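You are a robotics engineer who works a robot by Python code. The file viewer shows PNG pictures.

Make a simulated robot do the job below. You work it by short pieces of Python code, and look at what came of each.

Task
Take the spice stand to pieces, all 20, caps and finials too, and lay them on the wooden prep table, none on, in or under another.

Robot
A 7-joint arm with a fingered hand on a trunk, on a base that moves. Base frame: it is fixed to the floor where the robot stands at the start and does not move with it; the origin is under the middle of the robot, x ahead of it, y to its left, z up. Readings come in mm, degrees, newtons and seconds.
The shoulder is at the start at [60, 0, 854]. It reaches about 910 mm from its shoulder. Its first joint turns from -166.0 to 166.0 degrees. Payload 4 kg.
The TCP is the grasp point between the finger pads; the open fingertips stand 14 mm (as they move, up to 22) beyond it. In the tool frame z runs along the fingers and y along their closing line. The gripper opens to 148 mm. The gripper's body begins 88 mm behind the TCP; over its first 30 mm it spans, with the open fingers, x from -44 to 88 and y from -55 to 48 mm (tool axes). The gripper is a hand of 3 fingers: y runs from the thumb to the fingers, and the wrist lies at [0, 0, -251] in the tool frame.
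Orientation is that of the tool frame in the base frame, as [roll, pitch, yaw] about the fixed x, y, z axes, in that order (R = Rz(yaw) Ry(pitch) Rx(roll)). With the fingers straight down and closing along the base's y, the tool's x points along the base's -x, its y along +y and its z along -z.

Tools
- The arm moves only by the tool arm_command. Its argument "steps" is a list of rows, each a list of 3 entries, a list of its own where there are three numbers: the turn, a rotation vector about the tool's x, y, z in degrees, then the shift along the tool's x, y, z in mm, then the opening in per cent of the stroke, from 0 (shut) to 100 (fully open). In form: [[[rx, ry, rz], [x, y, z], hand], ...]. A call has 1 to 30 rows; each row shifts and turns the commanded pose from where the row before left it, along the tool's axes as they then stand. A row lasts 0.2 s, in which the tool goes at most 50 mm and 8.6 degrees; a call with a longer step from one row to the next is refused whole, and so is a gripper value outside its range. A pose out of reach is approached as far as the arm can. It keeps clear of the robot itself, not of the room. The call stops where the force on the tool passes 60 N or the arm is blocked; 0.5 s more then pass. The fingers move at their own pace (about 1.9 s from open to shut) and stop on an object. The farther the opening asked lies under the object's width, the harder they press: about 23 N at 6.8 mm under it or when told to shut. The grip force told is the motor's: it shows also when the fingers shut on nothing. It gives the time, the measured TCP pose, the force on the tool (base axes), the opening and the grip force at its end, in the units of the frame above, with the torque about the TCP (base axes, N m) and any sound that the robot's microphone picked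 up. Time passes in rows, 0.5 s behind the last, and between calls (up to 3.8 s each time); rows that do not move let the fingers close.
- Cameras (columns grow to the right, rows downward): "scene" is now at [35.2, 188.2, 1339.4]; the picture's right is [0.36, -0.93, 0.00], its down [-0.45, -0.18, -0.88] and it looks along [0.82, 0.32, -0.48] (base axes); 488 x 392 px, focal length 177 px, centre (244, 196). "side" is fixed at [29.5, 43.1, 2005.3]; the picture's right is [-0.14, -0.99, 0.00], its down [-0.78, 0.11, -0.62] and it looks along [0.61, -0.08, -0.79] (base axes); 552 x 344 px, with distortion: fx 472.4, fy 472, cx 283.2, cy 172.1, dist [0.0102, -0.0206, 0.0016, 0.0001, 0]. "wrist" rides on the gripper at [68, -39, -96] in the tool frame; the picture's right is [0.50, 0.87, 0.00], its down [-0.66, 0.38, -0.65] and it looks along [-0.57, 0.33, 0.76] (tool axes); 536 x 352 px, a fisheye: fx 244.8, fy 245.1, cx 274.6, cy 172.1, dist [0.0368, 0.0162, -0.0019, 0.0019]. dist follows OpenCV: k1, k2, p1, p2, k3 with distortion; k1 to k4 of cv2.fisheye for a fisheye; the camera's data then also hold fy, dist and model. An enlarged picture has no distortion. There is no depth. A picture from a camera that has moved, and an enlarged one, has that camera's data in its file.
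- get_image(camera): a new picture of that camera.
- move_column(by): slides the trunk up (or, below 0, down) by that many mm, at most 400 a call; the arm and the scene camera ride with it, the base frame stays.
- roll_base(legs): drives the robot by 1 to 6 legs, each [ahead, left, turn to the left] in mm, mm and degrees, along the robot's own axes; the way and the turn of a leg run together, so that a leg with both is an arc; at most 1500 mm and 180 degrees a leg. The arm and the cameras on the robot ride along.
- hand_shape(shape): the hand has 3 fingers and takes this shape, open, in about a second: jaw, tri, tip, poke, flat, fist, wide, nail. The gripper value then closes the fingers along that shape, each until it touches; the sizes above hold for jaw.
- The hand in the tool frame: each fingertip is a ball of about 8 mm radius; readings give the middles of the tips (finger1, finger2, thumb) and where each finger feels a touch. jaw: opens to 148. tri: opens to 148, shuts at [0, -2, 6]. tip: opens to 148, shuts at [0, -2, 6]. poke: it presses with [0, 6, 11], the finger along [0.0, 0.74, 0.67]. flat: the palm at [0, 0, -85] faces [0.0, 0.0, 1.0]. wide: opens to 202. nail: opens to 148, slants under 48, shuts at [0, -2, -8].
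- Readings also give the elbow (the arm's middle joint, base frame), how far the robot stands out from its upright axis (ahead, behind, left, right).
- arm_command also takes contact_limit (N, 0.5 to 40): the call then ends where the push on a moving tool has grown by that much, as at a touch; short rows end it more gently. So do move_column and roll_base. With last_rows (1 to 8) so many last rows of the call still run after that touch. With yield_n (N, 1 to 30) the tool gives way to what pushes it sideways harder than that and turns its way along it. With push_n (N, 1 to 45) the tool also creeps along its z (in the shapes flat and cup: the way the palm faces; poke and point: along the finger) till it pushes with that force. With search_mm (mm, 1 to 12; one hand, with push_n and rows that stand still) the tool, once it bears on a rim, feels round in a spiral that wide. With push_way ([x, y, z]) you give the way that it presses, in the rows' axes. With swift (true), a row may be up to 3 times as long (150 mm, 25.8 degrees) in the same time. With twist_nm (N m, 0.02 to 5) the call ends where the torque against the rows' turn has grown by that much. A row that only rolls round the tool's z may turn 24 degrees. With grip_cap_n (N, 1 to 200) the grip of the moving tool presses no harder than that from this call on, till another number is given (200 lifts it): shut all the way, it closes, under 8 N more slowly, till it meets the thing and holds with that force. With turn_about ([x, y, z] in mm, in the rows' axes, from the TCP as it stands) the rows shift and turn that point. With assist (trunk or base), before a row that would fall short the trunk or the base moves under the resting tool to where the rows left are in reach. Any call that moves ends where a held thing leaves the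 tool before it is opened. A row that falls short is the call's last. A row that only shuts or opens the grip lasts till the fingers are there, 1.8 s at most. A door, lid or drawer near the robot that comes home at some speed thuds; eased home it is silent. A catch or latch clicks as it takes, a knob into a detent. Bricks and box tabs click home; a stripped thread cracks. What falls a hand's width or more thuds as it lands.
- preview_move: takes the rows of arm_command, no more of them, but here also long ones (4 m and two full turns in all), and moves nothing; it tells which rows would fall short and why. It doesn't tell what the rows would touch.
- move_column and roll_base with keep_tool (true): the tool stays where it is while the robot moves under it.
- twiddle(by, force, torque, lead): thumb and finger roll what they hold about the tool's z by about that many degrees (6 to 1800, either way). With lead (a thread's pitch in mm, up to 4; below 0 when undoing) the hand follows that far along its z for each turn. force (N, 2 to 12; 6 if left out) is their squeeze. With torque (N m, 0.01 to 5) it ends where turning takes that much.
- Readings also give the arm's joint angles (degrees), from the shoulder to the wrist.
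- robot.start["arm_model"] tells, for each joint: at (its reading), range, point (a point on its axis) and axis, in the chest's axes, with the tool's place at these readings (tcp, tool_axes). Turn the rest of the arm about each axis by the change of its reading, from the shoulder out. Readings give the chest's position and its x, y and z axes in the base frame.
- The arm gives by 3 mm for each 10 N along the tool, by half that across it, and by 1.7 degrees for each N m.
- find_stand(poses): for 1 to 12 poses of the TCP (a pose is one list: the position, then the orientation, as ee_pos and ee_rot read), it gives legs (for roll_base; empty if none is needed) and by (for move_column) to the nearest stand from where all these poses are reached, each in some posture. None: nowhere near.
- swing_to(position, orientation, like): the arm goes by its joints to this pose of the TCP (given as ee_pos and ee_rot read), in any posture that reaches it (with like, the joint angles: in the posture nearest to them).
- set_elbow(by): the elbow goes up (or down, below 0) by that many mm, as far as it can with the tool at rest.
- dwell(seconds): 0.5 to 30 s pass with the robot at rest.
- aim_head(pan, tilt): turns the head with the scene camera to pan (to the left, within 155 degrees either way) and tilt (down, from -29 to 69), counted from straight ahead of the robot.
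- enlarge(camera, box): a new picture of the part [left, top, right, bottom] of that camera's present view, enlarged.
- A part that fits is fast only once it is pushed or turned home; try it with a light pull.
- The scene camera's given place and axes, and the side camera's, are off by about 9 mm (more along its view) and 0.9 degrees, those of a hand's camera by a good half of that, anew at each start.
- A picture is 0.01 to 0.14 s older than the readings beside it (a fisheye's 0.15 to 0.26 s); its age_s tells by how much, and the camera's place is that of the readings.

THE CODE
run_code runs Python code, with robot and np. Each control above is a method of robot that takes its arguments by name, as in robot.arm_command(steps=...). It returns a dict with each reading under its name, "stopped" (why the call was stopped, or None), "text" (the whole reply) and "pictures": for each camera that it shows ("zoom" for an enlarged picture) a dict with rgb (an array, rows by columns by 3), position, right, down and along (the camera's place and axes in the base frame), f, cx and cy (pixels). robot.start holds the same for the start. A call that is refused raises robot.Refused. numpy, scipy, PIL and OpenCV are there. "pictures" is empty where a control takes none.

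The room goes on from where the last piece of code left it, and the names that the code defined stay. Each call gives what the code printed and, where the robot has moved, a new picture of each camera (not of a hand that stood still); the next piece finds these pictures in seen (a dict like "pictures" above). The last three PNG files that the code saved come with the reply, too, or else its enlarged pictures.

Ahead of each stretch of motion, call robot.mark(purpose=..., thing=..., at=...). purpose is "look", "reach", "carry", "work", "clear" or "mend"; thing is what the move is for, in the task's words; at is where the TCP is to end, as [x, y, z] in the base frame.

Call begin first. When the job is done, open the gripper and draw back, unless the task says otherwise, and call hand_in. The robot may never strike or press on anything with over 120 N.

Request:
begin()

```text
The code runs in /workdir/runs/start0.
time: 0.0
ee_pos: [376.7, -123.4, 1102.9]
ee_rot: [180.0, 0.0, -180.0]
wrist_force: [-0.5, 0.6, 0.4]
moment: [0.01, -0.01, -0.02]
finger_gap: 147.8
gripper_force: 0.0
shape: jaw
fingertips: [[70.9, 41.1, 6.4], [-71.2, 40.9, 6.3], [-0.5, -81.1, 6.0]]
joint angles: [-22.1, 5.7, -50.0, 61.8, 4.8, 114.4, -115.8]
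elbow: [123.8, -2.5, 1185.7]
trunk travel left (down, up): [-289.0, 301.0]
robot x, y, heading: [-3.2, -1.0, -0.0]
stands out: [459.0, 288.0, 337.0, 261.0]
chest position: [0.9, 0.2, 853.6]
chest axes: [[1.0, 0.0, 0.0], [0.0, 1.0, 0.0], [0.0, 0.0, 1.0]]
head pan, tilt: [21.3, 28.8]
at 0 s; pictures: scene, wrist, side
```

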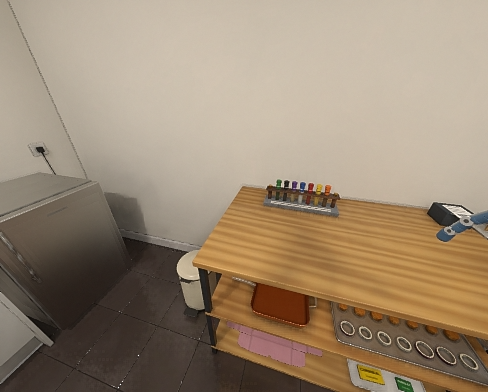

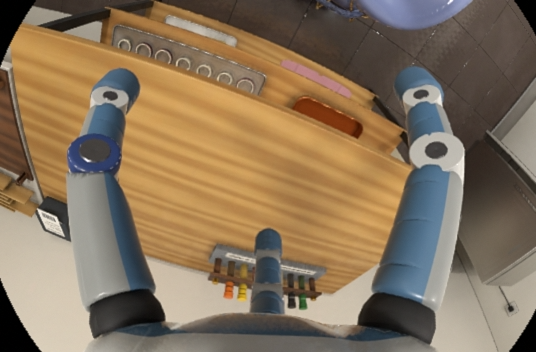

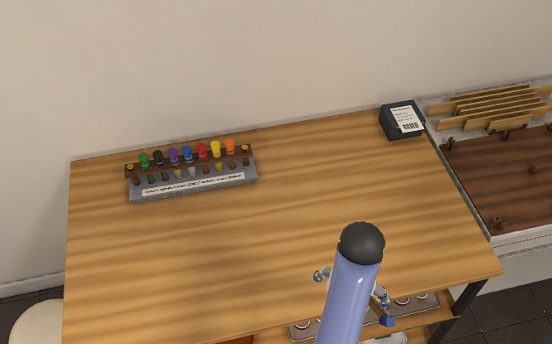

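```python
from PIL import Image
import json
print(robot.start.keys())
print(robot.start['arm_model'])
for k,v in robot.start['pictures'].items():
    print(k,{a:b for a,b in v.items() if a!='rgb'})
z1=robot.enlarge(camera='side',box=[115,125,265,215])
z2=robot.enlarge(camera='scene',box=[255,165,350,230])
for z in (z1,z2):
    print(z['text']); p=z['pictures']['zoom']; print({a:b for a,b in p.items() if a!='rgb'},p['rgb'].shape)
```

```text
dict_keys(['stopped', 'text', 'time', 'ee_pos', 'ee_rot', 'wrist_force', 'moment', 'finger_gap', 'gripper_force', 'shape', 'fingertips', 'joint angles', 'elbow', 'trunk travel left (down, up)', 'robot x, y, heading', 'stands out', 'chest position', 'chest axes', 'head pan, tilt', 'pictures', 'arm_model'])
{'at': [-22.07, 5.74, -50.01, 61.82, 4.82, 114.41, -115.8], 'range': [[-164.0, 164.0], [-84.0, 118.0], [-147.0, 147.0], [2.0, 147.0], [-164.0, 164.0], [-115.0, 115.0], [-172.0, 172.0]], 'point': [[60.0, 0.0, -161.7], [60.0, 0.0, 0.2], [69.3, 3.8, 100.7], [123.3, -4.6, 332.8], [195.9, -36.3, 408.7], [376.2, -123.4, 499.5], [376.2, -123.4, 429.5]], 'axis': [[0.0, 0.0, -1.0], [-0.3757, 0.9267, 0.0], [0.0926, 0.0375, 0.995], [0.465, 0.882, -0.0765], [0.8199, -0.3964, 0.4132], [0.4353, 0.9003, 0.0], [0.0, 0.0, -1.0]], 'slides': [False, False, False, False, False, False, False], 'tcp': [376.2, -123.4, 248.8], 'tool_axes': [[-1.0, 0.0, 0.0], [0.0, 1.0, 0.0], [0.0, 0.0, -1.0]]}
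scene {'position': array([  35.2,  188.2, 1339.4]), 'right': array([ 0.3639, -0.9314,  0.    ]), 'down': array([-0.4493, -0.1756, -0.8759]), 'along': array([ 0.8159,  0.3188, -0.4824]), 'f': 176.9, 'cx': 244.0, 'cy': 196.0, 'age_s': 0.049}
wrist {'position': array([ 307.9, -163. , 1198.3]), 'right': array([-0.5005,  0.8657, -0.0011]), 'down': array([0.6553, 0.3797, 0.6531]), 'along': array([ 0.5658,  0.3261, -0.7573]), 'f': 244.8, 'cx': 274.6, 'cy': 172.1, 'fy': 245.1, 'dist': array([ 0.0368,  0.0162, -0.0019,  0.0019]), 'model': 'fisheye', 'age_s': 0.228}
side {'position': array([  29.5,   43.1, 2005.3]), 'right': array([-0.1372, -0.9905,  0.    ]), 'down': array([-0.7801,  0.108 , -0.6162]), 'along': array([ 0.6104, -0.0845, -0.7876]), 'f': 472.4, 'cx': 283.2, 'cy': 172.1, 'fy': 472.0, 'dist': array([ 0.0102, -0.0206,  0.0016,  0.0001,  0.    ]), 'model': 'radial', 'age_s': 0.1}
3.68 times; it has an f, cx and cy of its own
{'position': array([  29.5,   43.1, 2005.3]), 'right': array([-0.1372, -0.9905,  0.    ]), 'down': array([-0.7801,  0.108 , -0.6162]), 'along': array([ 0.6104, -0.0845, -0.7876]), 'f': 1740.2, 'cx': 619.0, 'cy': 181.1, 'age_s': 0.1} (347, 552, 3)
5.14 times; it has an f, cx and cy of its own
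{'position': array([  35.2,  188.2, 1339.4]), 'right': array([ 0.3639, -0.9314,  0.    ]), 'down': array([-0.4493, -0.1756, -0.8759]), 'along': array([ 0.8159,  0.3188, -0.4824]), 'f': 908.8, 'cx': -56.5, 'cy': 188.3, 'age_s': 0.049} (392, 488, 3)
at 0 s; pictures: 002_zoom.png, 003_zoom.png
```

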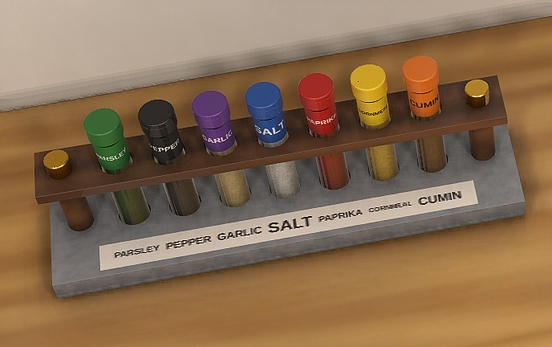

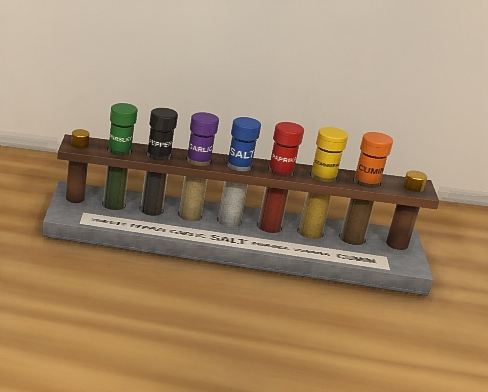

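```python
import cv2
def zoom(cam,box,name=None,scale=2):
    z=robot.enlarge(camera=cam,box=box); p=z['pictures']['zoom']
    if name:
        im=Image.fromarray(p['rgb']); im=im.resize((im.width*scale,im.height*scale),Image.LANCZOS); im.save(name)
    return p
pA=zoom('side',[118,140,200,205],'a.png')
pB=zoom('side',[185,130,267,195],'b.png')
pC=zoom('scene',[262,170,346,225],'c.png')
for p in (pA,pB,pC): print({a:b for a,b in p.items() if a!='rgb'},p['rgb'].shape)
```

```text
{'position': array([  29.5,   43.1, 2005.3]), 'right': array([-0.1372, -0.9905,  0.    ]), 'down': array([-0.7801,  0.108 , -0.6162]), 'along': array([ 0.6104, -0.0845, -0.7876]), 'f': 2516.3, 'cx': 936.9, 'cy': 171.4, 'age_s': 0.1} (347, 552, 3)
{'position': array([  29.5,   43.1, 2005.3]), 'right': array([-0.1372, -0.9905,  0.    ]), 'down': array([-0.7801,  0.108 , -0.6162]), 'along': array([ 0.6104, -0.0845, -0.7876]), 'f': 2516.3, 'cx': 580.6, 'cy': 224.4, 'age_s': 0.1} (347, 552, 3)
{'position': array([  35.2,  188.2, 1339.4]), 'right': array([ 0.3639, -0.9314,  0.    ]), 'down': array([-0.4493, -0.1756, -0.8759]), 'along': array([ 0.8159,  0.3188, -0.4824]), 'f': 1027.8, 'cx': -104.6, 'cy': 187.3, 'age_s': 0.049} (392, 488, 3)
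at 0 s; pictures: a.png, b.png, c.png
```

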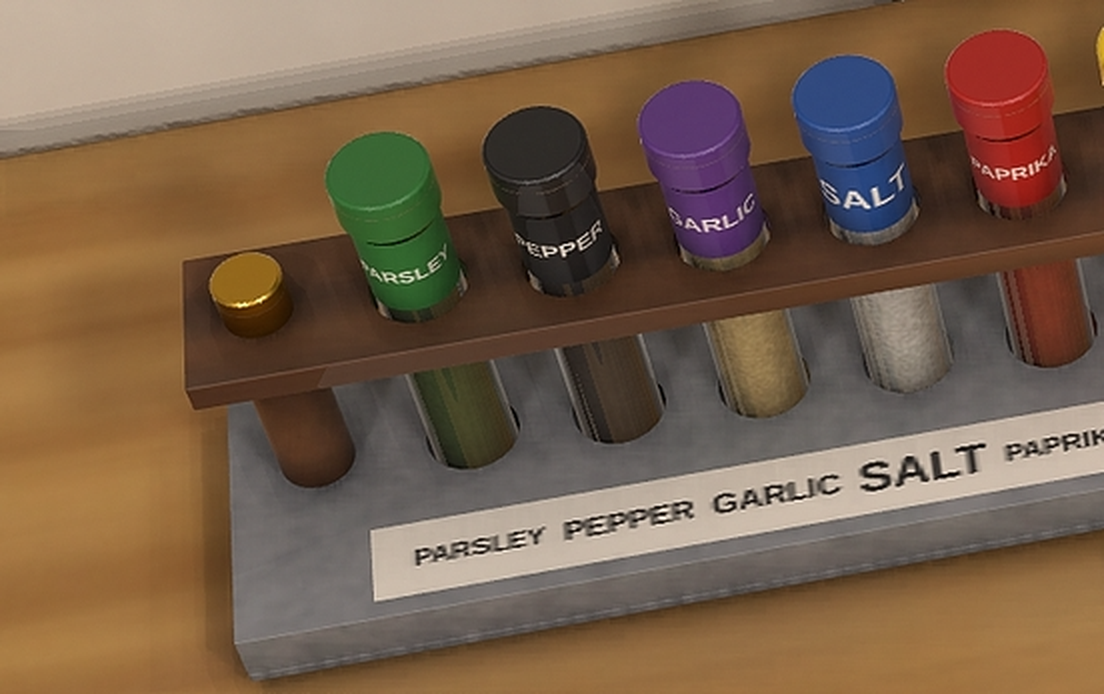

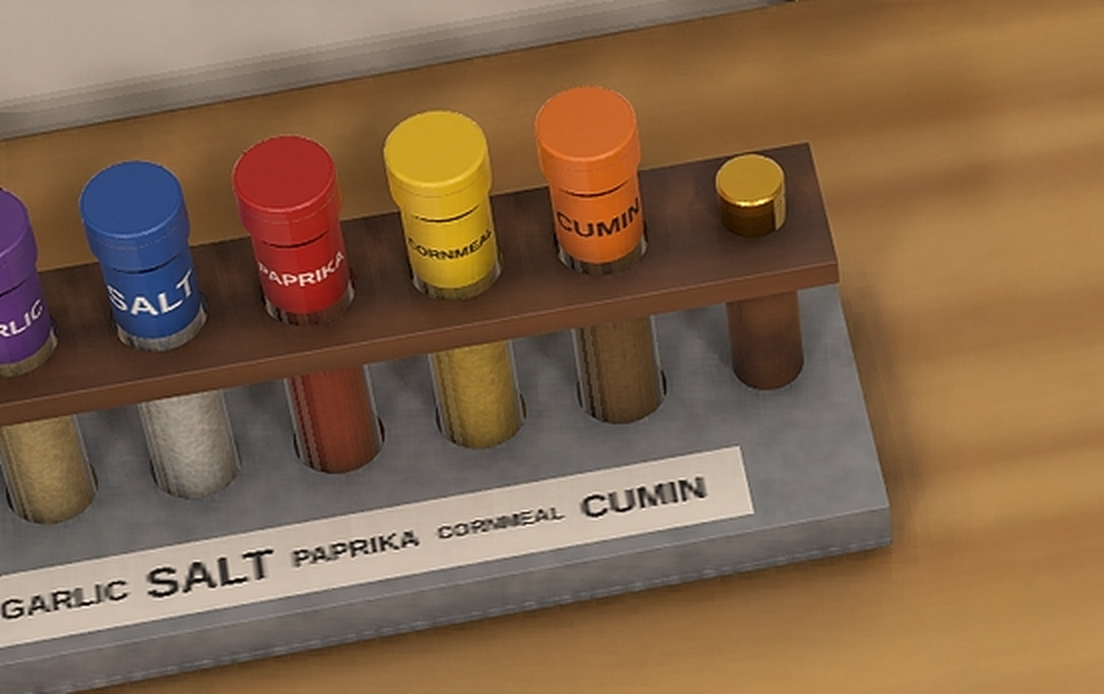

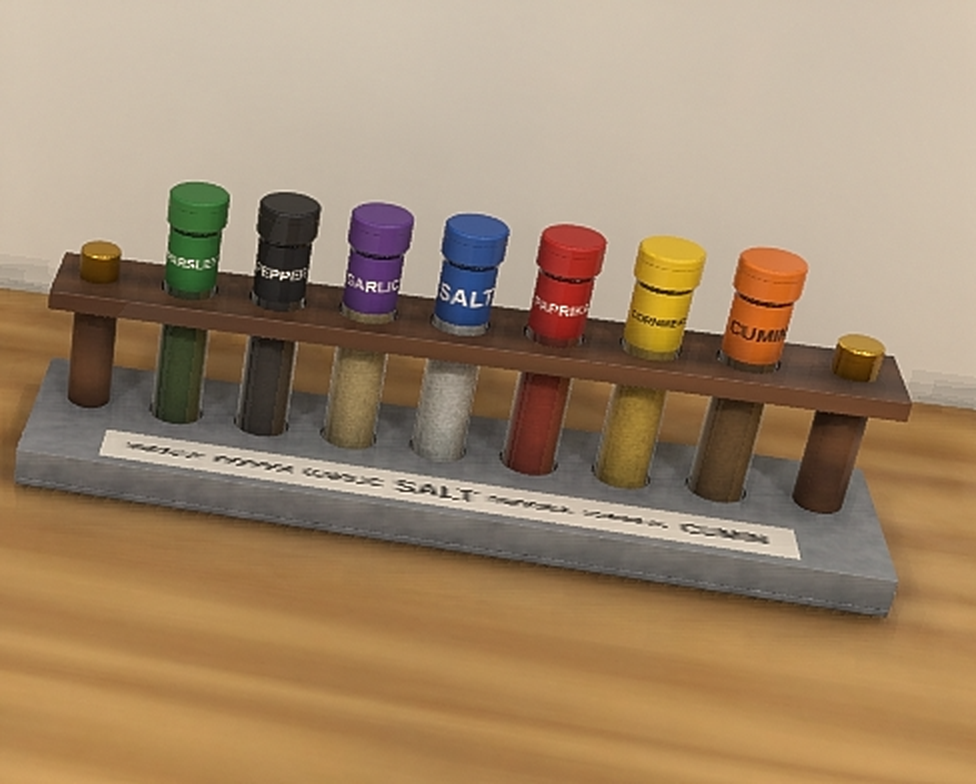

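```python
def ray(p,u,v):
    x=(u-p['cx'])/p['f']; y=(v-p['cy'])/p.get('fy',p['f'])
    m=p.get('model')
    if m=='fisheye':
        td=np.hypot(x,y); k=p['dist']; t=td
        for _ in range(20):
            t=td/(1+k[0]*t**2+k[1]*t**4+k[2]*t**6+k[3]*t**8)
        s=np.sin(t)/max(td,1e-9); d=np.array([x*s,y*s,np.cos(t)])
    elif m=='radial':
        q=cv2.undistortPoints(np.array([[[x,y]]],float),np.eye(3),np.array(p['dist'],float))[0,0]; d=np.array([q[0],q[1],1])
    else: d=np.array([x,y,1.])
    w=d[0]*p['right']+d[1]*p['down']+d[2]*p['along']
    return np.array(p['position'],float),w/np.linalg.norm(w)
def tri(rs):
    A=np.zeros((3,3));b=np.zeros(3)
    for o,d in rs:
        M=np.eye(3)-np.outer(d,d);A+=M;b+=M@o
    X=np.linalg.solve(A,b)
    return X,[round(float(np.linalg.norm(np.cross(X-o,d))),1) for o,d in rs]
def onz(p,u,v,z):
    o,d=ray(p,u,v); return o+d*(z-o[2])/d[2]
def proj(p,X):
    X=np.array(X,float)-p['position']; c=np.array([X@p['right'],X@p['down'],X@p['along']])
    m=p.get('model')
    if m=='fisheye':
        r=np.hypot(c[0],c[1]);t=np.arctan2(r,c[2]);k=p['dist']
        td=t*(1+k[0]*t**2+k[1]*t**4+k[2]*t**6+k[3]*t**8); x,y=c[0]/r*td,c[1]/r*td
    elif m=='radial':
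        x,y=cv2.projectPoints(c.reshape(1,3),np.zeros(3),np.zeros(3),np.eye(3),np.array(p['dist'],float))[0][0,0]
    else: x,y=c[0]/c[2],c[1]/c[2]
    return np.array([p['cx']+p['f']*x,p['cy']+p.get('fy',p['f'])*y])
np.set_printoptions(precision=1,suppress=True,linewidth=160)
obs0={'finL':[(pA,246,279),(pC,101,249)],'green':[(pA,379,170),(pC,199,193)],'black':[(pA,535,143),(pC,290,203)],
'purple':[(pA,690,118),(pC,382,215)],'blue':[(pA,845,92),(pC,477,225)],'red':[(pB,284,172),(pC,573,237)],'yellow':[(pB,436,148),(pC,671,249)],
'orange':[(pB,586,123),(pC,772,261)],'finR':[(pB,750,179),(pC,860,345)],
'railBL':[(pA,183,261),(pC,66,253)],'railFL':[(pA,186,391),(pC,49,290)],'railBR':[(pB,808,143),(pC,896,356)],'railFR':[(pB,838,262),(pC,911,403)],
'baseFLt':[(pA,234,643),(pC,18,449)],'baseFLb':[(pA,251,682),(pC,16,484)],'baseFRt':[(pB,890,507),(pC,897,578)],'baseFRb':[(pB,891,543),(pC,888,616)]}
P0={}
for k,o in obs0.items():
    X,e=tri([ray(p,u/2,v/2) for p,u,v in o]); P0[k]=X; print(k,X,e)
S=robot.start['pictures']
X,e=tri([ray(S['side'],71,162),ray(S['scene'],242,186)]);print('table BL',X,e)
zt=P0['baseFRb'][2]
for n,(u,v) in dict(BL=(71,162),BR=(410,110),FR=(504,271),Fm=(300,322),Lm=(63,340),box=(390,141)).items(): print(n,onz(S['side'],u,v,zt))
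for n,(u,v) in dict(BL=(242,186),FL=(193,262),Fm=(487,333)).items(): print(n,onz(S['scene'],u,v,zt))
```

```text
finL [983.9 383.8 885.8] [4.0, 4.0]
green [986.9 337.7 923.3] [3.7, 3.7]
black [991.  294.  923.4] [3.1, 3.1]
purple [995.3 250.5 922.4] [2.7, 2.7]
blue [998.5 206.4 923.1] [2.3, 2.3]
red [1003.1  163.   922.3] [1.8, 1.8]
yellow [1006.6  119.3  922. ] [1.5, 1.5]
orange [1010.2   75.6  922. ] [1.1, 1.1]
finR [1015.6   29.6  884. ] [0.5, 0.5]
railBL [1007.5  407.4  869.1] [3.9, 3.9]
railFL [957.  402.9 871.3] [4.2, 4.2]
railBR [1039.    10.2  870.6] [0.3, 0.3]
railFR [992.    6.4 869.9] [0.3, 0.3]
baseFLt [922.5 405.9 795.8] [3.7, 3.7]
baseFLb [923.8 406.3 773.9] [3.4, 3.4]
baseFRt [953.9  -1.9 798.8] [0.4, 0.4]
baseFRb [956.8  -2.6 776.3] [0.7, 0.7]
table BL [1120.3  618.8  778.1] [8.6, 8.6]
BL [1123.   610.8  776.3]
BR [1206.  -590.9  776.3]
FR [ 544.1 -659.7  776.3]
Fm [477.6 -63.7 776.3]
Lm [515.4 549.5 776.3]
box [1067.4 -476.   776.3]
BL [1124.2  629.5  776.3]
FL [413.3 551.3 776.3]
Fm [ 504.7 -343.8  776.3]
at 0 s; pictures: none, as the robot has not moved
```

```python
from scipy.spatial.transform import Rotation as Rot
for poses in ([[998,206,915,180,0,180]],[[984,384,880,180,0,180],[1015,30,880,180,0,180]],[[984,384,880,180,0,180]],[[1015,30,880,180,0,180]],[[998,206,915,180,-20,0]],[[998,206,915,180,-35,0]]):
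    try:
        r=robot.find_stand(poses=poses); print(poses,r['text'])
    except Exception as e: print('ERR',e)
pw=zoom('wrist',[230,0,536,200],'a.png')
ps=zoom('scene',[150,220,400,392],'b.png')
Image.fromarray(S['scene']['rgb']).resize((976,784),Image.LANCZOS).save('c.png')
```

```text
[[998, 206, 915, 180, 0, 180]] legs: None
by: None
[[984, 384, 880, 180, 0, 180], [1015, 30, 880, 180, 0, 180]] legs: None
by: None
[[984, 384, 880, 180, 0, 180]] legs: None
by: None
[[1015, 30, 880, 180, 0, 180]] legs: None
by: None
[[998, 206, 915, 180, -20, 0]] legs: None
by: None
[[998, 206, 915, 180, -35, 0]] legs: None
by: None
at 0 s; pictures: scene, wrist, side, a.png, b.png, c.png
```

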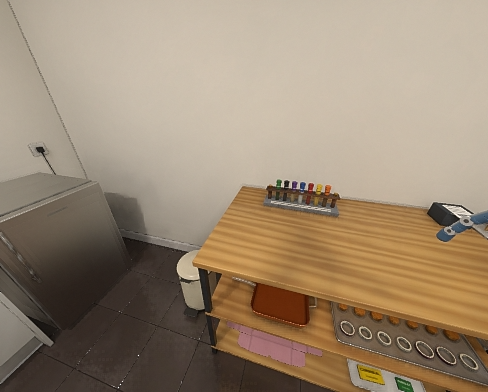

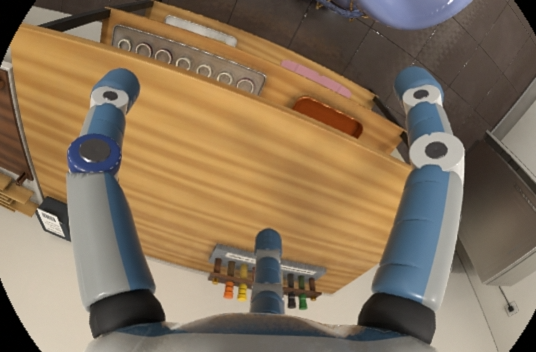

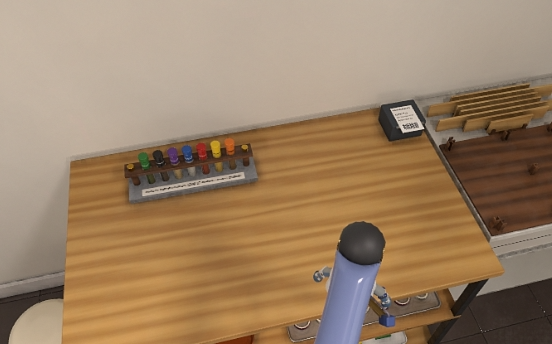

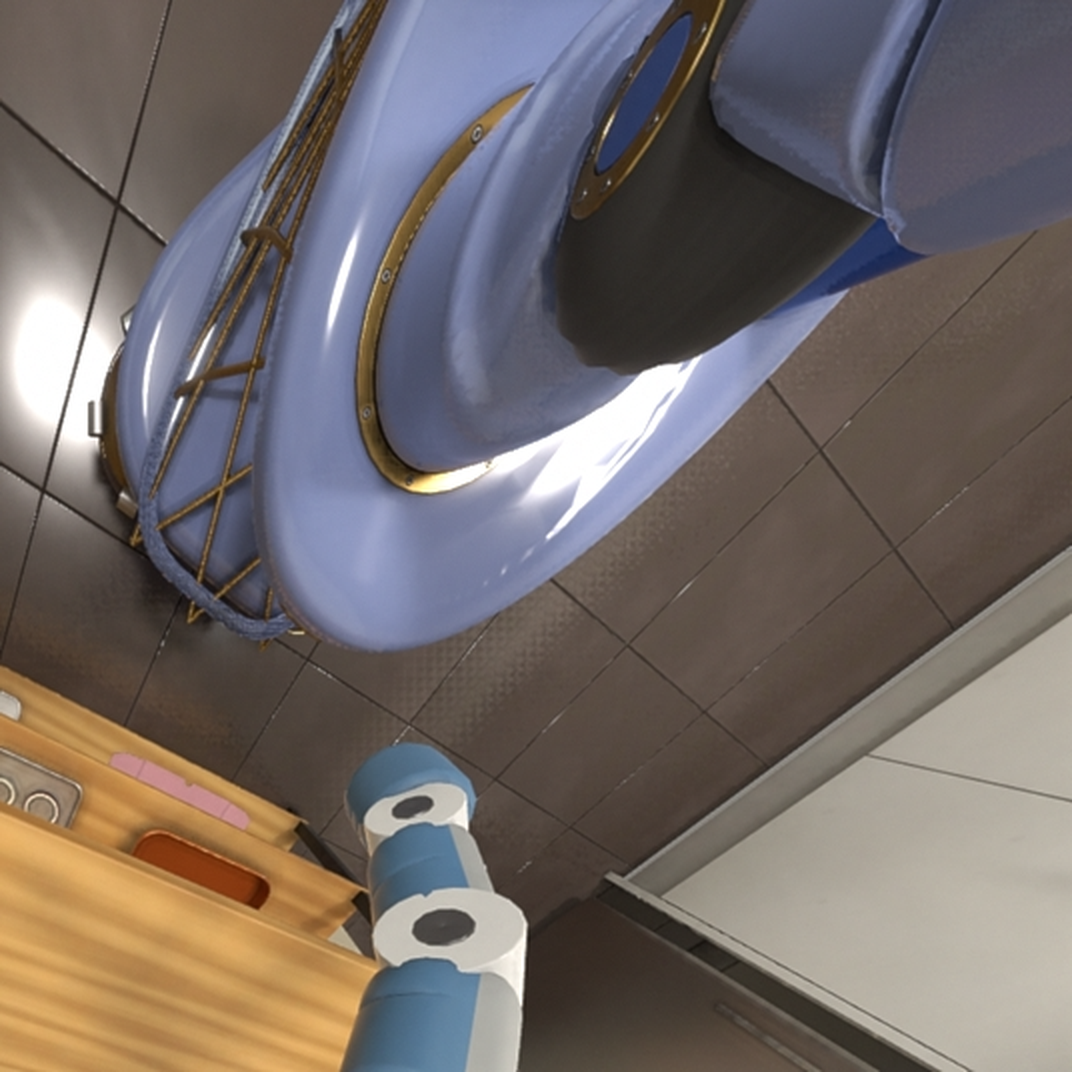

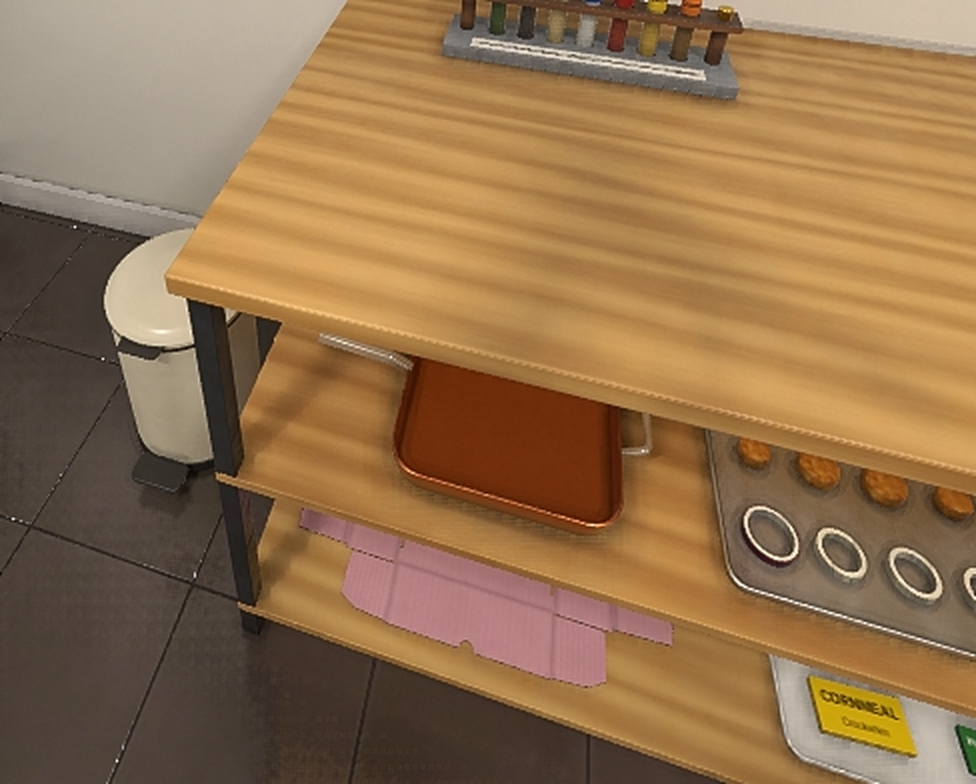

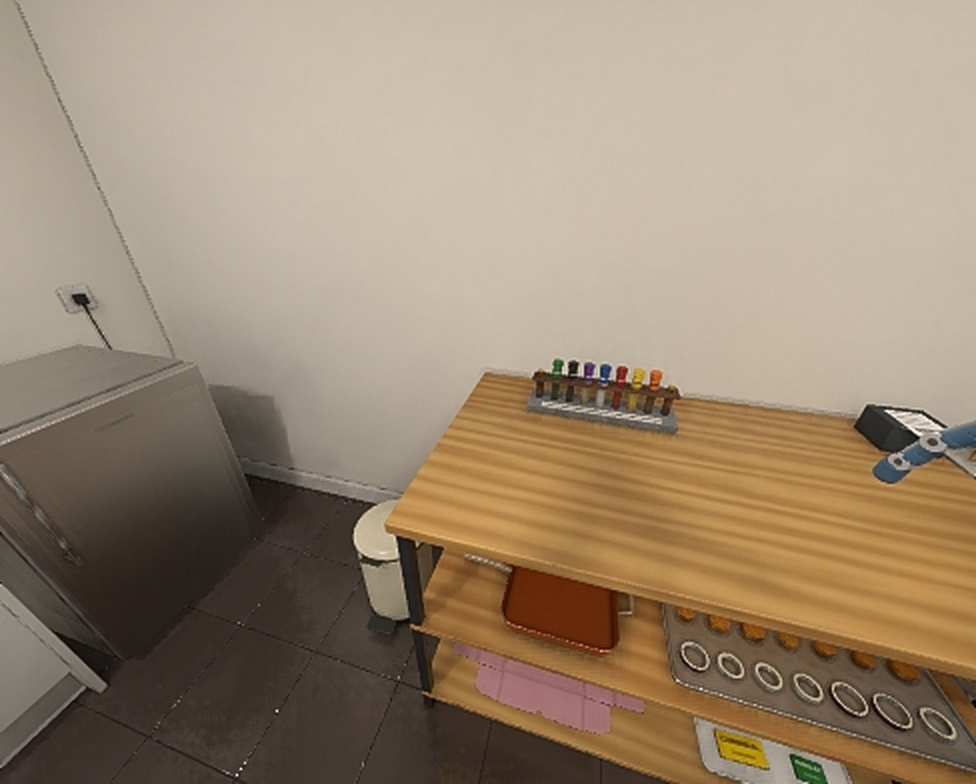

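```python
def Rof(e): return Rot.from_euler('xyz',e,degrees=True).as_matrix()
def eul(R): return Rot.from_matrix(R).as_euler('xyz',degrees=True)
Rdown=Rof([180,0,180])
def Rtilt(t,spin=0,head=0):
    return Rot.from_euler('z',head,degrees=True).as_matrix()@Rot.from_euler('y',-t,degrees=True).as_matrix()@Rdown@Rot.from_euler('z',spin,degrees=True).as_matrix()
for x,t in [(700,0),(750,0),(800,0),(850,0),(900,0),(998,45),(998,60),(998,75),(998,90)]:
    r=robot.find_stand(poses=[[x,206,915]+list(eul(Rtilt(t)))]); print(x,t,r['text'].replace('\n',' '))
```

```text
700 0 legs: [[150.0, 75.0, 0.0]] by: 200.0
750 0 legs: [[150.0, 150.0, 0.0]] by: 300.0
800 0 legs: [[150.0, 150.0, 0.0]] by: 300.0
850 0 legs: None by: None
900 0 legs: None by: None
998 45 legs: [[150.0, 150.0, 0.0]] by: 200.0
998 60 legs: [[150.0, 150.0, 0.0]] by: 200.0
998 75 legs: [[150.0, 150.0, 0.0]] by: 100.0
solution.py:74: UserWarning: Gimbal lock detected. Setting third angle to zero since it is not possible to uniquely determine all angles.
998 90 legs: [[150.0, 150.0, 0.0]] by: 0.0
at 0 s; pictures: scene, wrist, side
```

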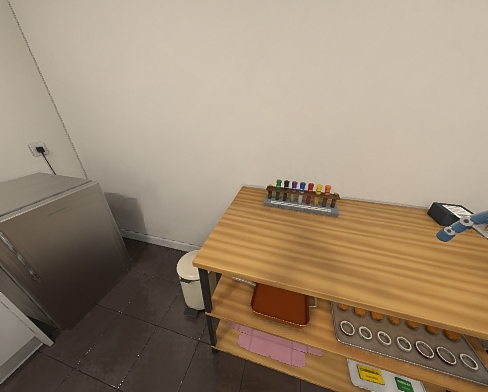

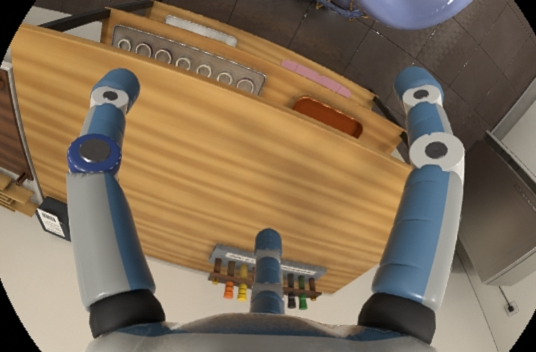

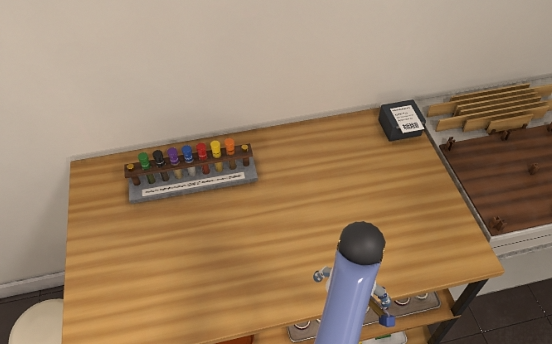

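```python
st={}
LOG=[]
def upd(r,show=True):
    st.update({k:v for k,v in r.items() if k not in('pictures',)})
    LOG.append({k:v for k,v in r.items() if k not in('pictures',)})
    if show: print(r['text'])
    return r
robot.mark(purpose='reach',thing='spice stand',at=[527,27,1303])
upd(robot.move_column(by=200),False)
upd(robot.roll_base(legs=[[150,150,0]]))
upd(robot.aim_head(pan=-12,tilt=48),False)
pD=robot.get_image(camera='scene')['pictures']['scene']
c=proj(pD,[990,206,850]);print(c,{a:b for a,b in pD.items() if a!='rgb'})
pD1=zoom('scene',[int(c[0]-45),int(c[1]-36),int(c[0]+45),int(c[1]+36)],'a.png')
```

```text
time: 4.7
ee_pos: [525.8, 25.3, 1302.0]
ee_rot: [-180.0, 0.0, 179.7]
wrist_force: [-0.6, -0.6, 0.3]
moment: [0.05, 0.03, -0.04]
finger_gap: 147.8
gripper_force: 0.2
shape: jaw
fingertips: [[70.9, 41.1, 6.4], [-71.2, 40.9, 6.3], [-0.5, -81.1, 6.0]]
joint angles: [-22.5, 5.7, -50.4, 61.9, 4.8, 114.3, -115.8]
elbow: [271.0, 146.4, 1389.9]
trunk travel left (down, up): [-489.0, 101.0]
robot x, y, heading: [153.9, 150.9, -0.1]
stands out: [459.0, 337.0, 336.0, 312.0]
chest position: [150.1, 149.1, 1053.5]
chest axes: [[1.0, -0.0035, 0.0004], [0.0035, 1.0, 0.0006], [-0.0004, -0.0006, 1.0]]
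head pan, tilt: [21.3, 28.8]
[227.6 168. ] {'position': array([ 175.8,  282.9, 1507.7]), 'right': array([-0.2, -1. ,  0. ]), 'down': array([-0.7,  0.2, -0.7]), 'along': array([ 0.7, -0.1, -0.7]), 'f': 176.9, 'cx': 244.0, 'cy': 196.0, 'age_s': 0.033}
at 6 s; pictures: scene, wrist, side, a.png
```

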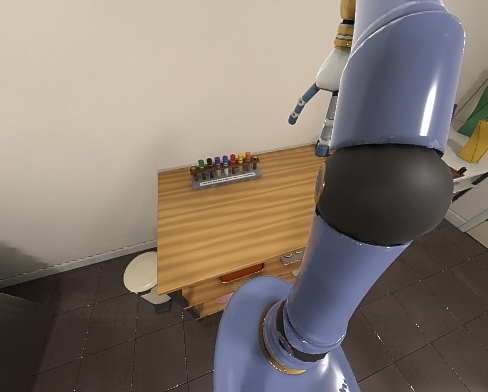

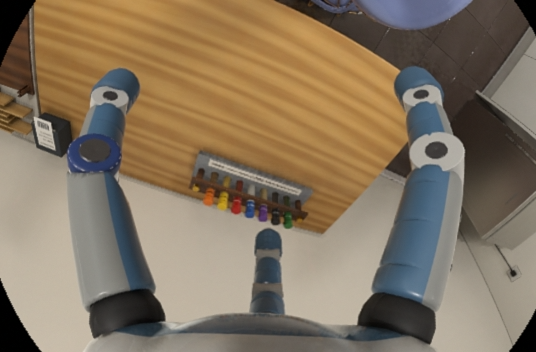

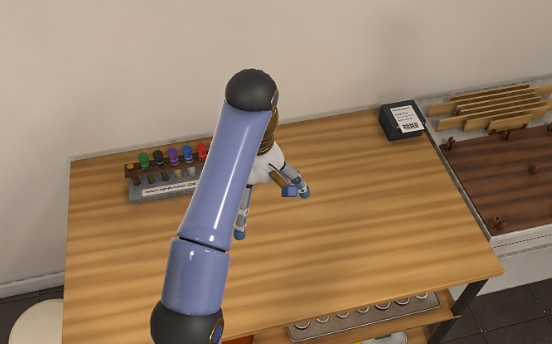

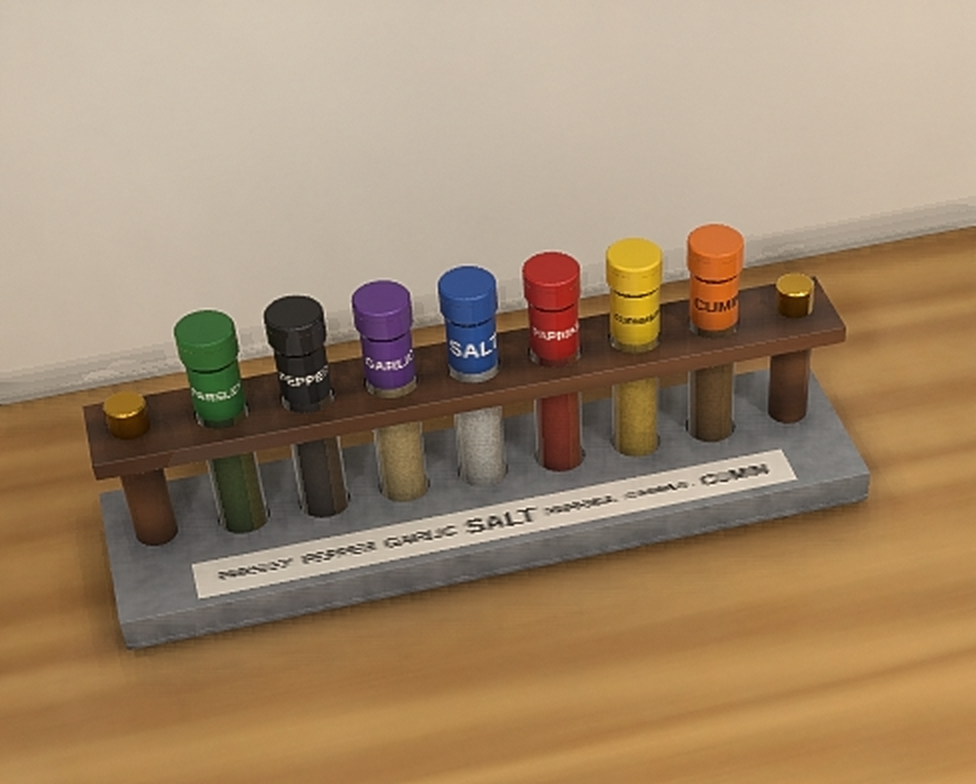

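```python
pW0=seen['wrist']
pW1=zoom('wrist',[180,140,325,240],'a.png')
print({a:b for a,b in pW1.items() if a!='rgb'},pW1['rgb'].shape)
print(repr(pW0['right']),pW0['right'][0],st['ee_pos'])
pS1=zoom('side',[200,90,330,250],'b.png')
```

```text
{'position': array([ 457.5,  -13.6, 1398. ]), 'right': array([-0.5,  0.9,  0. ]), 'down': array([0.7, 0.4, 0.7]), 'along': array([ 0.6,  0.3, -0.8]), 'f': 853.7, 'cx': 353.6, 'cy': 199.8, 'age_s': 0.245} (536, 536, 3)
array([-0.5,  0.9,  0. ]) -0.4965 [526.4, 25.6, 1302.8]
at 6 s; pictures: a.png, b.png
```

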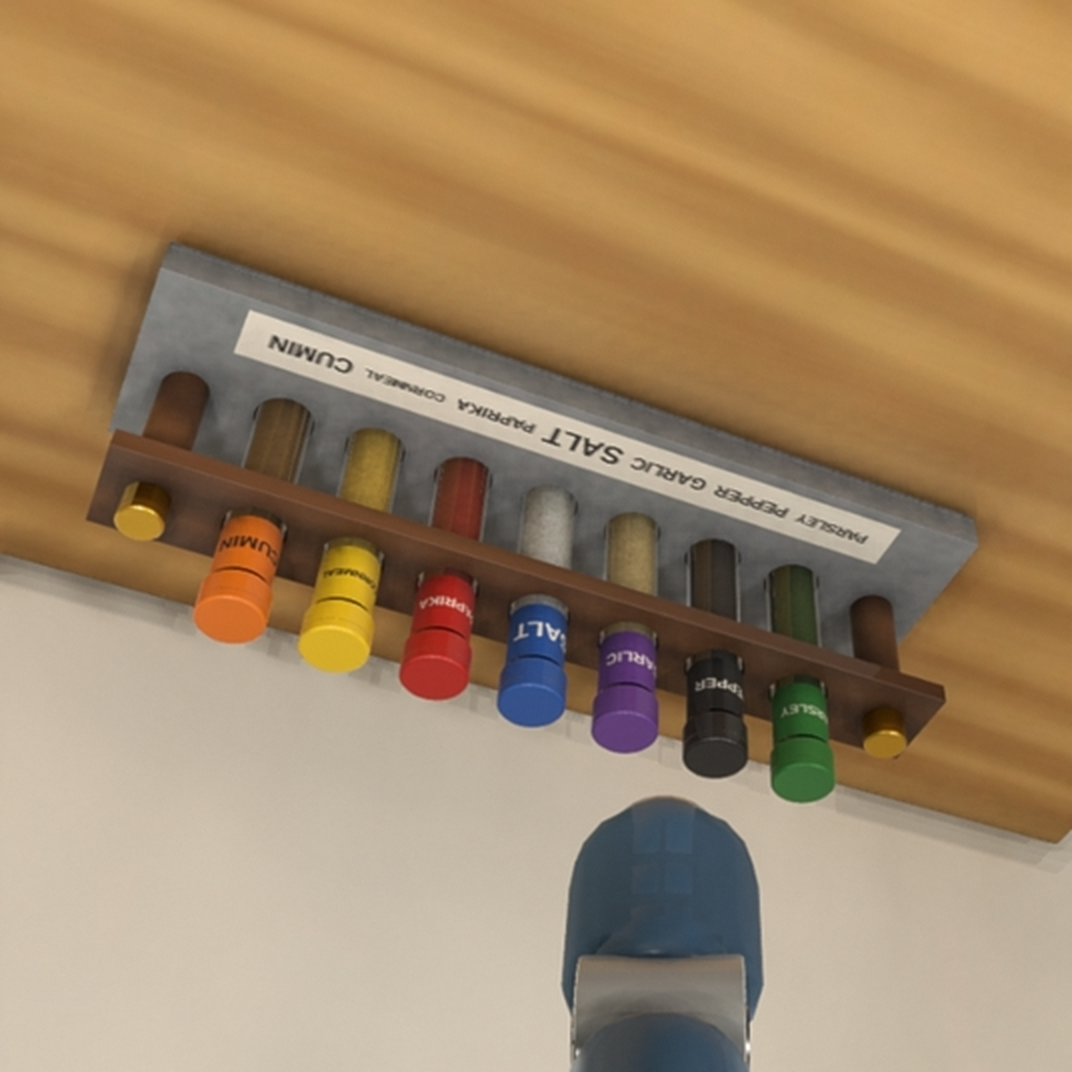

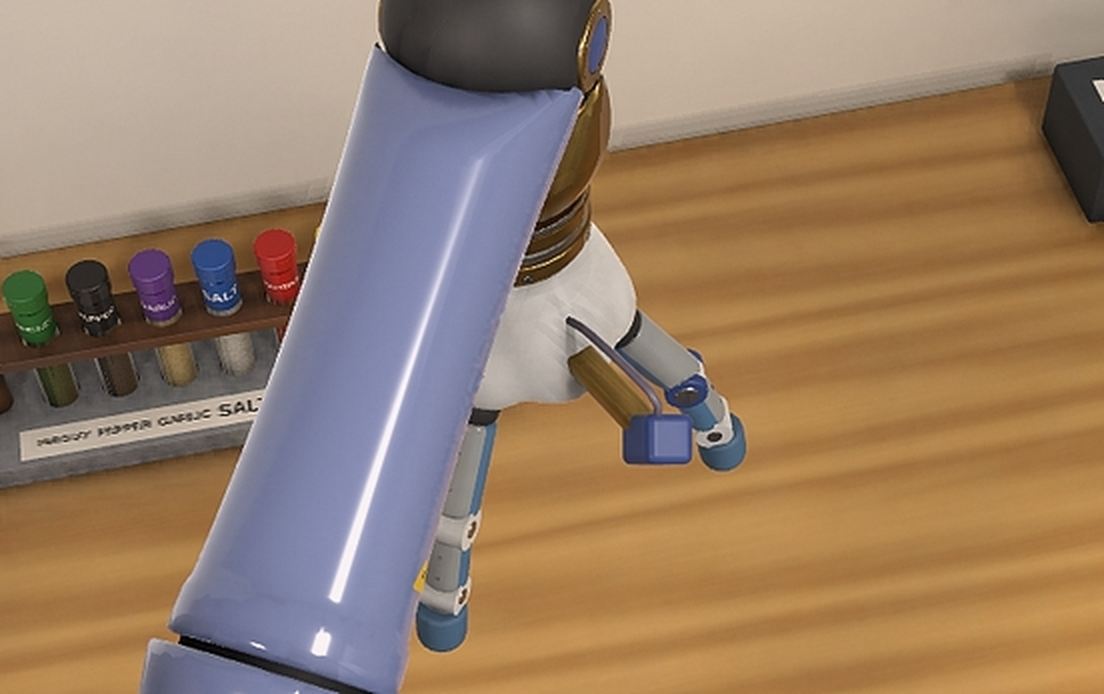

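```python
add={'finL':[(pD1,125,404),(pW1,885,742)],'green':[(pD1,205,327),(pW1,803,779)],'black':[(pD1,294,312),(pW1,716,754)],'purple':[(pD1,382,297),(pW1,625,728)],
'blue':[(pD1,467,282),(pW1,531,702)],'red':[(pD1,551,268),(pW1,435,674)],'yellow':[(pD1,634,254),(pW1,335,646)],'orange':[(pD1,716,240),(pW1,231,616)],'finR':[(pD1,795,286),(pW1,139,521)],
'railBL':[(pD1,83,407)],'railFL':[(pD1,93,466),(pW1,945,699)],'railBR':[(pD1,817,275),(pW1,86,519)],'railFR':[(pD1,846,325),(pW1,110,445)],
'baseFLt':[(pD1,121,623),(pW1,978,543)],'baseFLb':[(pD1,127,649),(pW1,975,520)],'baseFRt':[(pD1,870,474),(pW1,161,266)],'baseFRb':[(pD1,867,498),(pW1,173,242)]}
P1={}
for k in obs0:
    X,e=tri([ray(p,u/2,v/2) for p,u,v in obs0[k]+add[k]]); P1[k]=X; print(k,X,e)
print('base BL',onz(pD1,101/2,494/2,P1['baseFLt'][2]),'BR',onz(pW1,108/2,430/2,P1['baseFLt'][2]))

from scipy.spatial.transform import Slerp
def cur(): return np.array(st['ee_pos'],float),Rof(st['ee_rot'])
def pct(g): return float(np.clip(g/148*100,0,100))
def rows_from(poses,p,R):
    out=[]
    for q,Q,g in poses:
        out.append([[float(a) for a in Rot.from_matrix(R.T@Q).as_rotvec(degrees=True)],[float(a) for a in R.T@(q-p)],pct(g)])
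        p,R=q,Q
    return out
def plan(wps,R1=None,gap=None,g0=None,vmax=40,v0=12,v1=8,acc=10,blend=40,rwin=(0,1),gwin=(0,0.6),start=None,wmax=7.5):
    """smooth path through wps (corners rounded); returns list of (p,R,gap)"""
    p0,R0=start if start is not None else cur()
    R1=R0 if R1 is None else R1
    pts=[p0]+[np.array(w,float) for w in wps]
    bl=blend if hasattr(blend,'__len__') else [blend]*len(pts)
    dense=[pts[0]]
    for i in range(1,len(pts)-1):
        a,b,c=pts[i-1],pts[i],pts[i+1]
        la,lc=np.linalg.norm(b-a),np.linalg.norm(c-b)
        ra=min(bl[i-1],la*(0.5 if i>1 else 1)); rc=min(bl[i-1],lc*(0.5 if i<len(pts)-2 else 1))
        A=b+(a-b)*ra/la; C=b+(c-b)*rc/lc
        for t in np.linspace(0,1,20): dense.append((1-t)**2*A+2*t*(1-t)*b+t*t*C)
    dense.append(pts[-1]); dense=np.array(dense)
    s=np.r_[0,np.cumsum(np.linalg.norm(np.diff(dense,axis=0),axis=1))]; L=s[-1]
    rv=Rot.from_matrix(R0.T@R1).as_rotvec(); ang=np.degrees(np.linalg.norm(rv))
    ss=np.linspace(0,L,400)
    v=np.minimum(vmax,np.minimum(np.sqrt(v0**2+2*acc*ss),np.sqrt(v1**2+2*acc*(L-ss))))
    if ang>1e-3:
        inw=(ss>=rwin[0]*L-1e-9)&(ss<=rwin[1]*L+1e-9)
        v=np.where(inw,np.minimum(v,wmax*(rwin[1]-rwin[0])*L/ang),v)
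    T=np.r_[0,np.cumsum(np.diff(ss)/(0.5*(v[1:]+v[:-1])))]
    n=max(1,int(np.ceil(T[-1])))
    sk=np.interp(np.arange(1,n+1)/n*T[-1],T,ss)
    g0=GAP[0] if g0 is None else g0
    gap=g0 if gap is None else gap
    out=[]
    for x in sk:
        q=np.array([np.interp(x,s,dense[:,j]) for j in range(3)])
        fr=np.clip((x/L-rwin[0])/(rwin[1]-rwin[0]),0,1)
        out.append((q,R0@Rot.from_rotvec(rv*fr).as_matrix(),gap if x/L>=gwin[0] else g0))
    return out
GAP=[148.]
def brief(r):
    print('t',r['time'],'pos',r['ee_pos'],'rot',r['ee_rot'],'F',r['wrist_force'],'M',r['moment'],'gap',r['finger_gap'],'grip',r['gripper_force'],'stop',r['stopped'])
    extra=[l for l in r['text'].split('\n') if l.split(':')[0] not in ('time','ee_pos','ee_rot','wrist_force','moment','finger_gap','gripper_force','shape','fingertips','joint angles','elbow','trunk travel left (down, up)','robot x, y, heading','stands out','chest position','chest axes','head pan, tilt')]
    if extra: print('   ',' | '.join(extra))
def run(poses,start=None,**kw):
    p,R=start if start is not None else cur()
    rows=rows_from(poses,p,R); r=None
    for i in range(0,len(rows),30):
        r=robot.arm_command(steps=rows[i:i+30],**kw); upd(r,False); brief(r)
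        if r['stopped']: break
    GAP[0]=poses[-1][2]
    return r
def prev(poses):
    p,R=cur(); print(len(poses),robot.preview_move(steps=rows_from(poses,p,R)[:30])['text'])
for spin in (0,-30,-90,90):
    Rd=Rtilt(33,spin,4); print(spin,eul(Rd))
    prev(plan([[890,198,880],[958,203,808]],Rd,0,rwin=(0,0.85)))
```

```text
finL [988.4 388.4 883.1] [7.5, 1.1, 5.9, 2.0]
green [991.  341.6 921.1] [6.9, 1.1, 5.2, 1.4]
black [994.4 297.5 921.4] [6.1, 1.0, 4.8, 1.6]
purple [998.5 253.4 920.8] [5.4, 0.7, 4.0, 1.9]
blue [1002.2  209.3  921.1] [5.0, 1.0, 4.0, 2.1]
red [1006.3  165.5  920.6] [4.2, 1.1, 3.5, 2.3]
yellow [1009.8  121.4  920.5] [3.8, 1.0, 3.0, 2.7]
orange [1013.3   77.2  920.5] [3.0, 1.0, 2.5, 2.8]
finR [1020.    30.8  881.2] [2.3, 1.6, 3.2, 3.6]
railBL [1013.1  412.4  864.8] [7.3, 1.9, 6.6]
railFL [962.7 407.9 867.3] [7.8, 1.7, 6.2, 1.8]
railBR [1043.6   11.3  868.3] [2.1, 2.2, 2.6, 4.1]
railFR [996.9   7.4 867.3] [2.6, 1.7, 2.5, 4.0]
baseFLt [925.4 410.7 792.7] [7.4, 1.5, 6.4, 1.9]
baseFLb [926.3 411.5 772.4] [8.0, 1.1, 6.6, 4.0]
baseFRt [958.8  -1.1 793.6] [1.6, 2.6, 4.6, 3.1]
baseFRb [960.7  -1.3 772.6] [1.0, 3.0, 3.6, 3.7]
base BL [1027.5  425.2  792.7] BR [1069.9    8.4  792.7]
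0 [ 180.   33. -176.]
20 every row is in reach
fingertips at the last pose, as now bent (base frame): [[898.0, 240.0, 764.0], [1017.0, 249.0, 841.0], [966.0, 122.0, 803.0]]
-30 [-162.    28.1 -141.5]
20 every row is in reach
fingertips at the last pose, as now bent (base frame): [[892.0, 198.0, 758.0], [990.0, 277.0, 824.0], [1000.0, 135.0, 825.0]]
-90 [-147.    0.  -86.]
20 every row is in reach
fingertips at the last pose, as now bent (base frame): [[931.0, 131.0, 780.0], [920.0, 272.0, 780.0], [1028.0, 209.0, 847.0]]
90 [147.   0.  94.]
20 every row is in reach
fingertips at the last pose, as now bent (base frame): [[990.0, 277.0, 825.0], [1000.0, 135.0, 825.0], [892.0, 199.0, 758.0]]
at 6 s; pictures: scene, wrist, side
```

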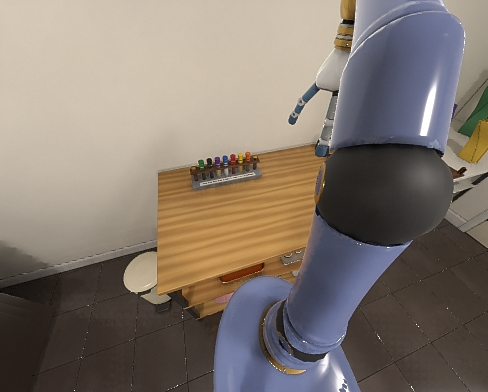

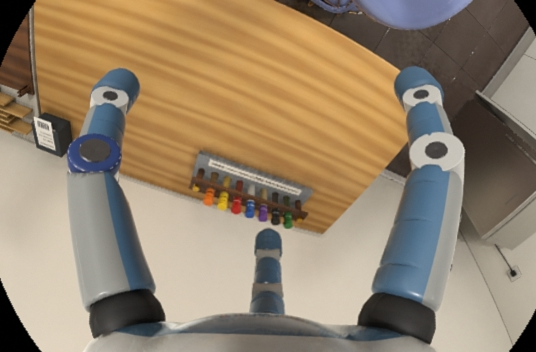

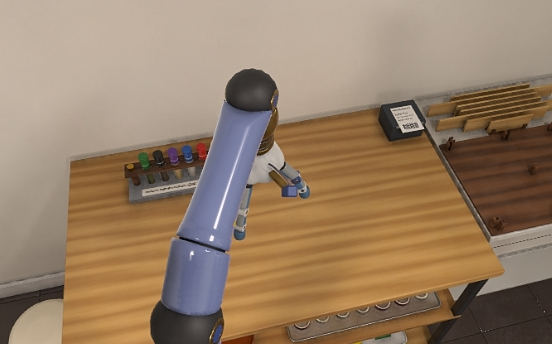

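```python
Rd=Rtilt(38,-30,4)
robot.mark(purpose='reach',thing='spice stand base',at=[925,202,850])
r=run(plan([[850,190,940],[925,202,850]],Rd,0,rwin=(0,0.9),blend=90,vmax=45))
print(r['text'])
```

```text
t 10.0 pos [922.7, 202.2, 850.5] rot [-158.8, 32.2, -139.4] F [0.5, -0.1, 0.2] M [0.01, 0.03, -0.01] gap 58.7 grip 0.0 stop None
    joints allow a turn about the tool's z of: [340.0, -100.0]
time: 10.0
ee_pos: [922.7, 202.2, 850.5]
ee_rot: [-158.8, 32.2, -139.4]
wrist_force: [0.5, -0.1, 0.2]
moment: [0.01, 0.03, -0.01]
finger_gap: 58.7
gripper_force: 0.0
shape: jaw
fingertips: [[31.3, 18.2, 6.2], [-31.1, 18.2, 5.3], [0.3, -40.6, 6.4]]
joint angles: [-12.2, 53.5, -12.9, 77.5, 36.3, 14.0, -149.2]
elbow: [496.5, 200.6, 1228.8]
joints allow a turn about the tool's z of: [340.0, -100.0]
trunk travel left (down, up): [-489.0, 101.0]
robot x, y, heading: [153.7, 150.7, -0.1]
stands out: [809.0, 338.0, 323.0, 312.0]
chest position: [150.3, 149.6, 1053.2]
chest axes: [[1.0, -0.0035, 0.0], [0.0035, 1.0, 0.0], [0.0, 0.0, 1.0]]
head pan, tilt: [-11.9, 48.0]
at 10 s; pictures: scene, wrist, side
```

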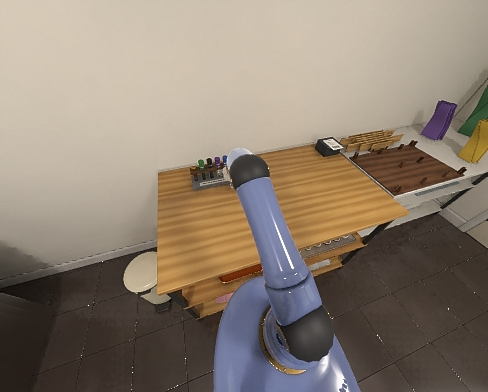

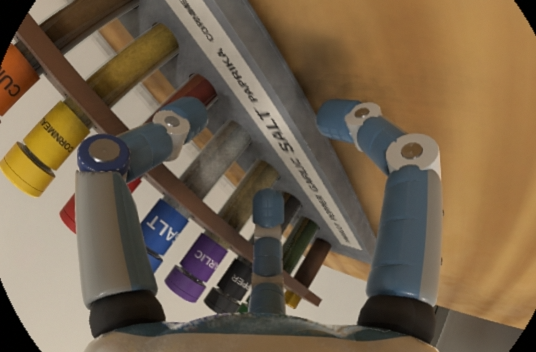

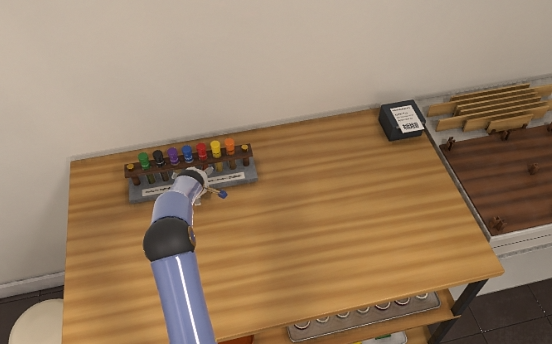

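```python
r=robot.get_image(camera='wrist'); print(r['text']); pW2=r['pictures']['wrist']
Image.fromarray(pW2['rgb']).resize((1072,704),Image.LANCZOS).save('a.png')
pW3=zoom('wrist',[130,20,400,290],'b.png')
print({a:b for a,b in pW3.items() if a!='rgb'})
for k in P1: print(k,2*proj(pW2,P1[k]))
```

```text
taken
{'position': array([838.8, 126.5, 900.7]), 'right': array([-0.7,  0.4, -0.5]), 'down': array([-0.2,  0.6,  0.7]), 'along': array([ 0.7,  0.6, -0.4]), 'f': 386.7, 'cx': 291.0, 'cy': 308.6, 'age_s': 0.233}
finL [582.4 569.1]
green [503.  600.9]
black [447.1 571. ]
purple [377.1 526.8]
blue [290.1 468.4]
red [191.4 389.4]
yellow [ 86.4 293.8]
orange [-14.5 187.7]
finR [ 1.8 -7.1]
railBL [582.9 541. ]
railFL [641.3 573.6]
railBR [ 16.3 -38.3]
railFR [ -12.2 -131.4]
baseFLt [749.9 489.7]
baseFLb [761.1 462. ]
baseFRt [ 227.4 -332. ]
baseFRb [ 287.3 -331.8]
at 12 s; pictures: a.png, b.png
```

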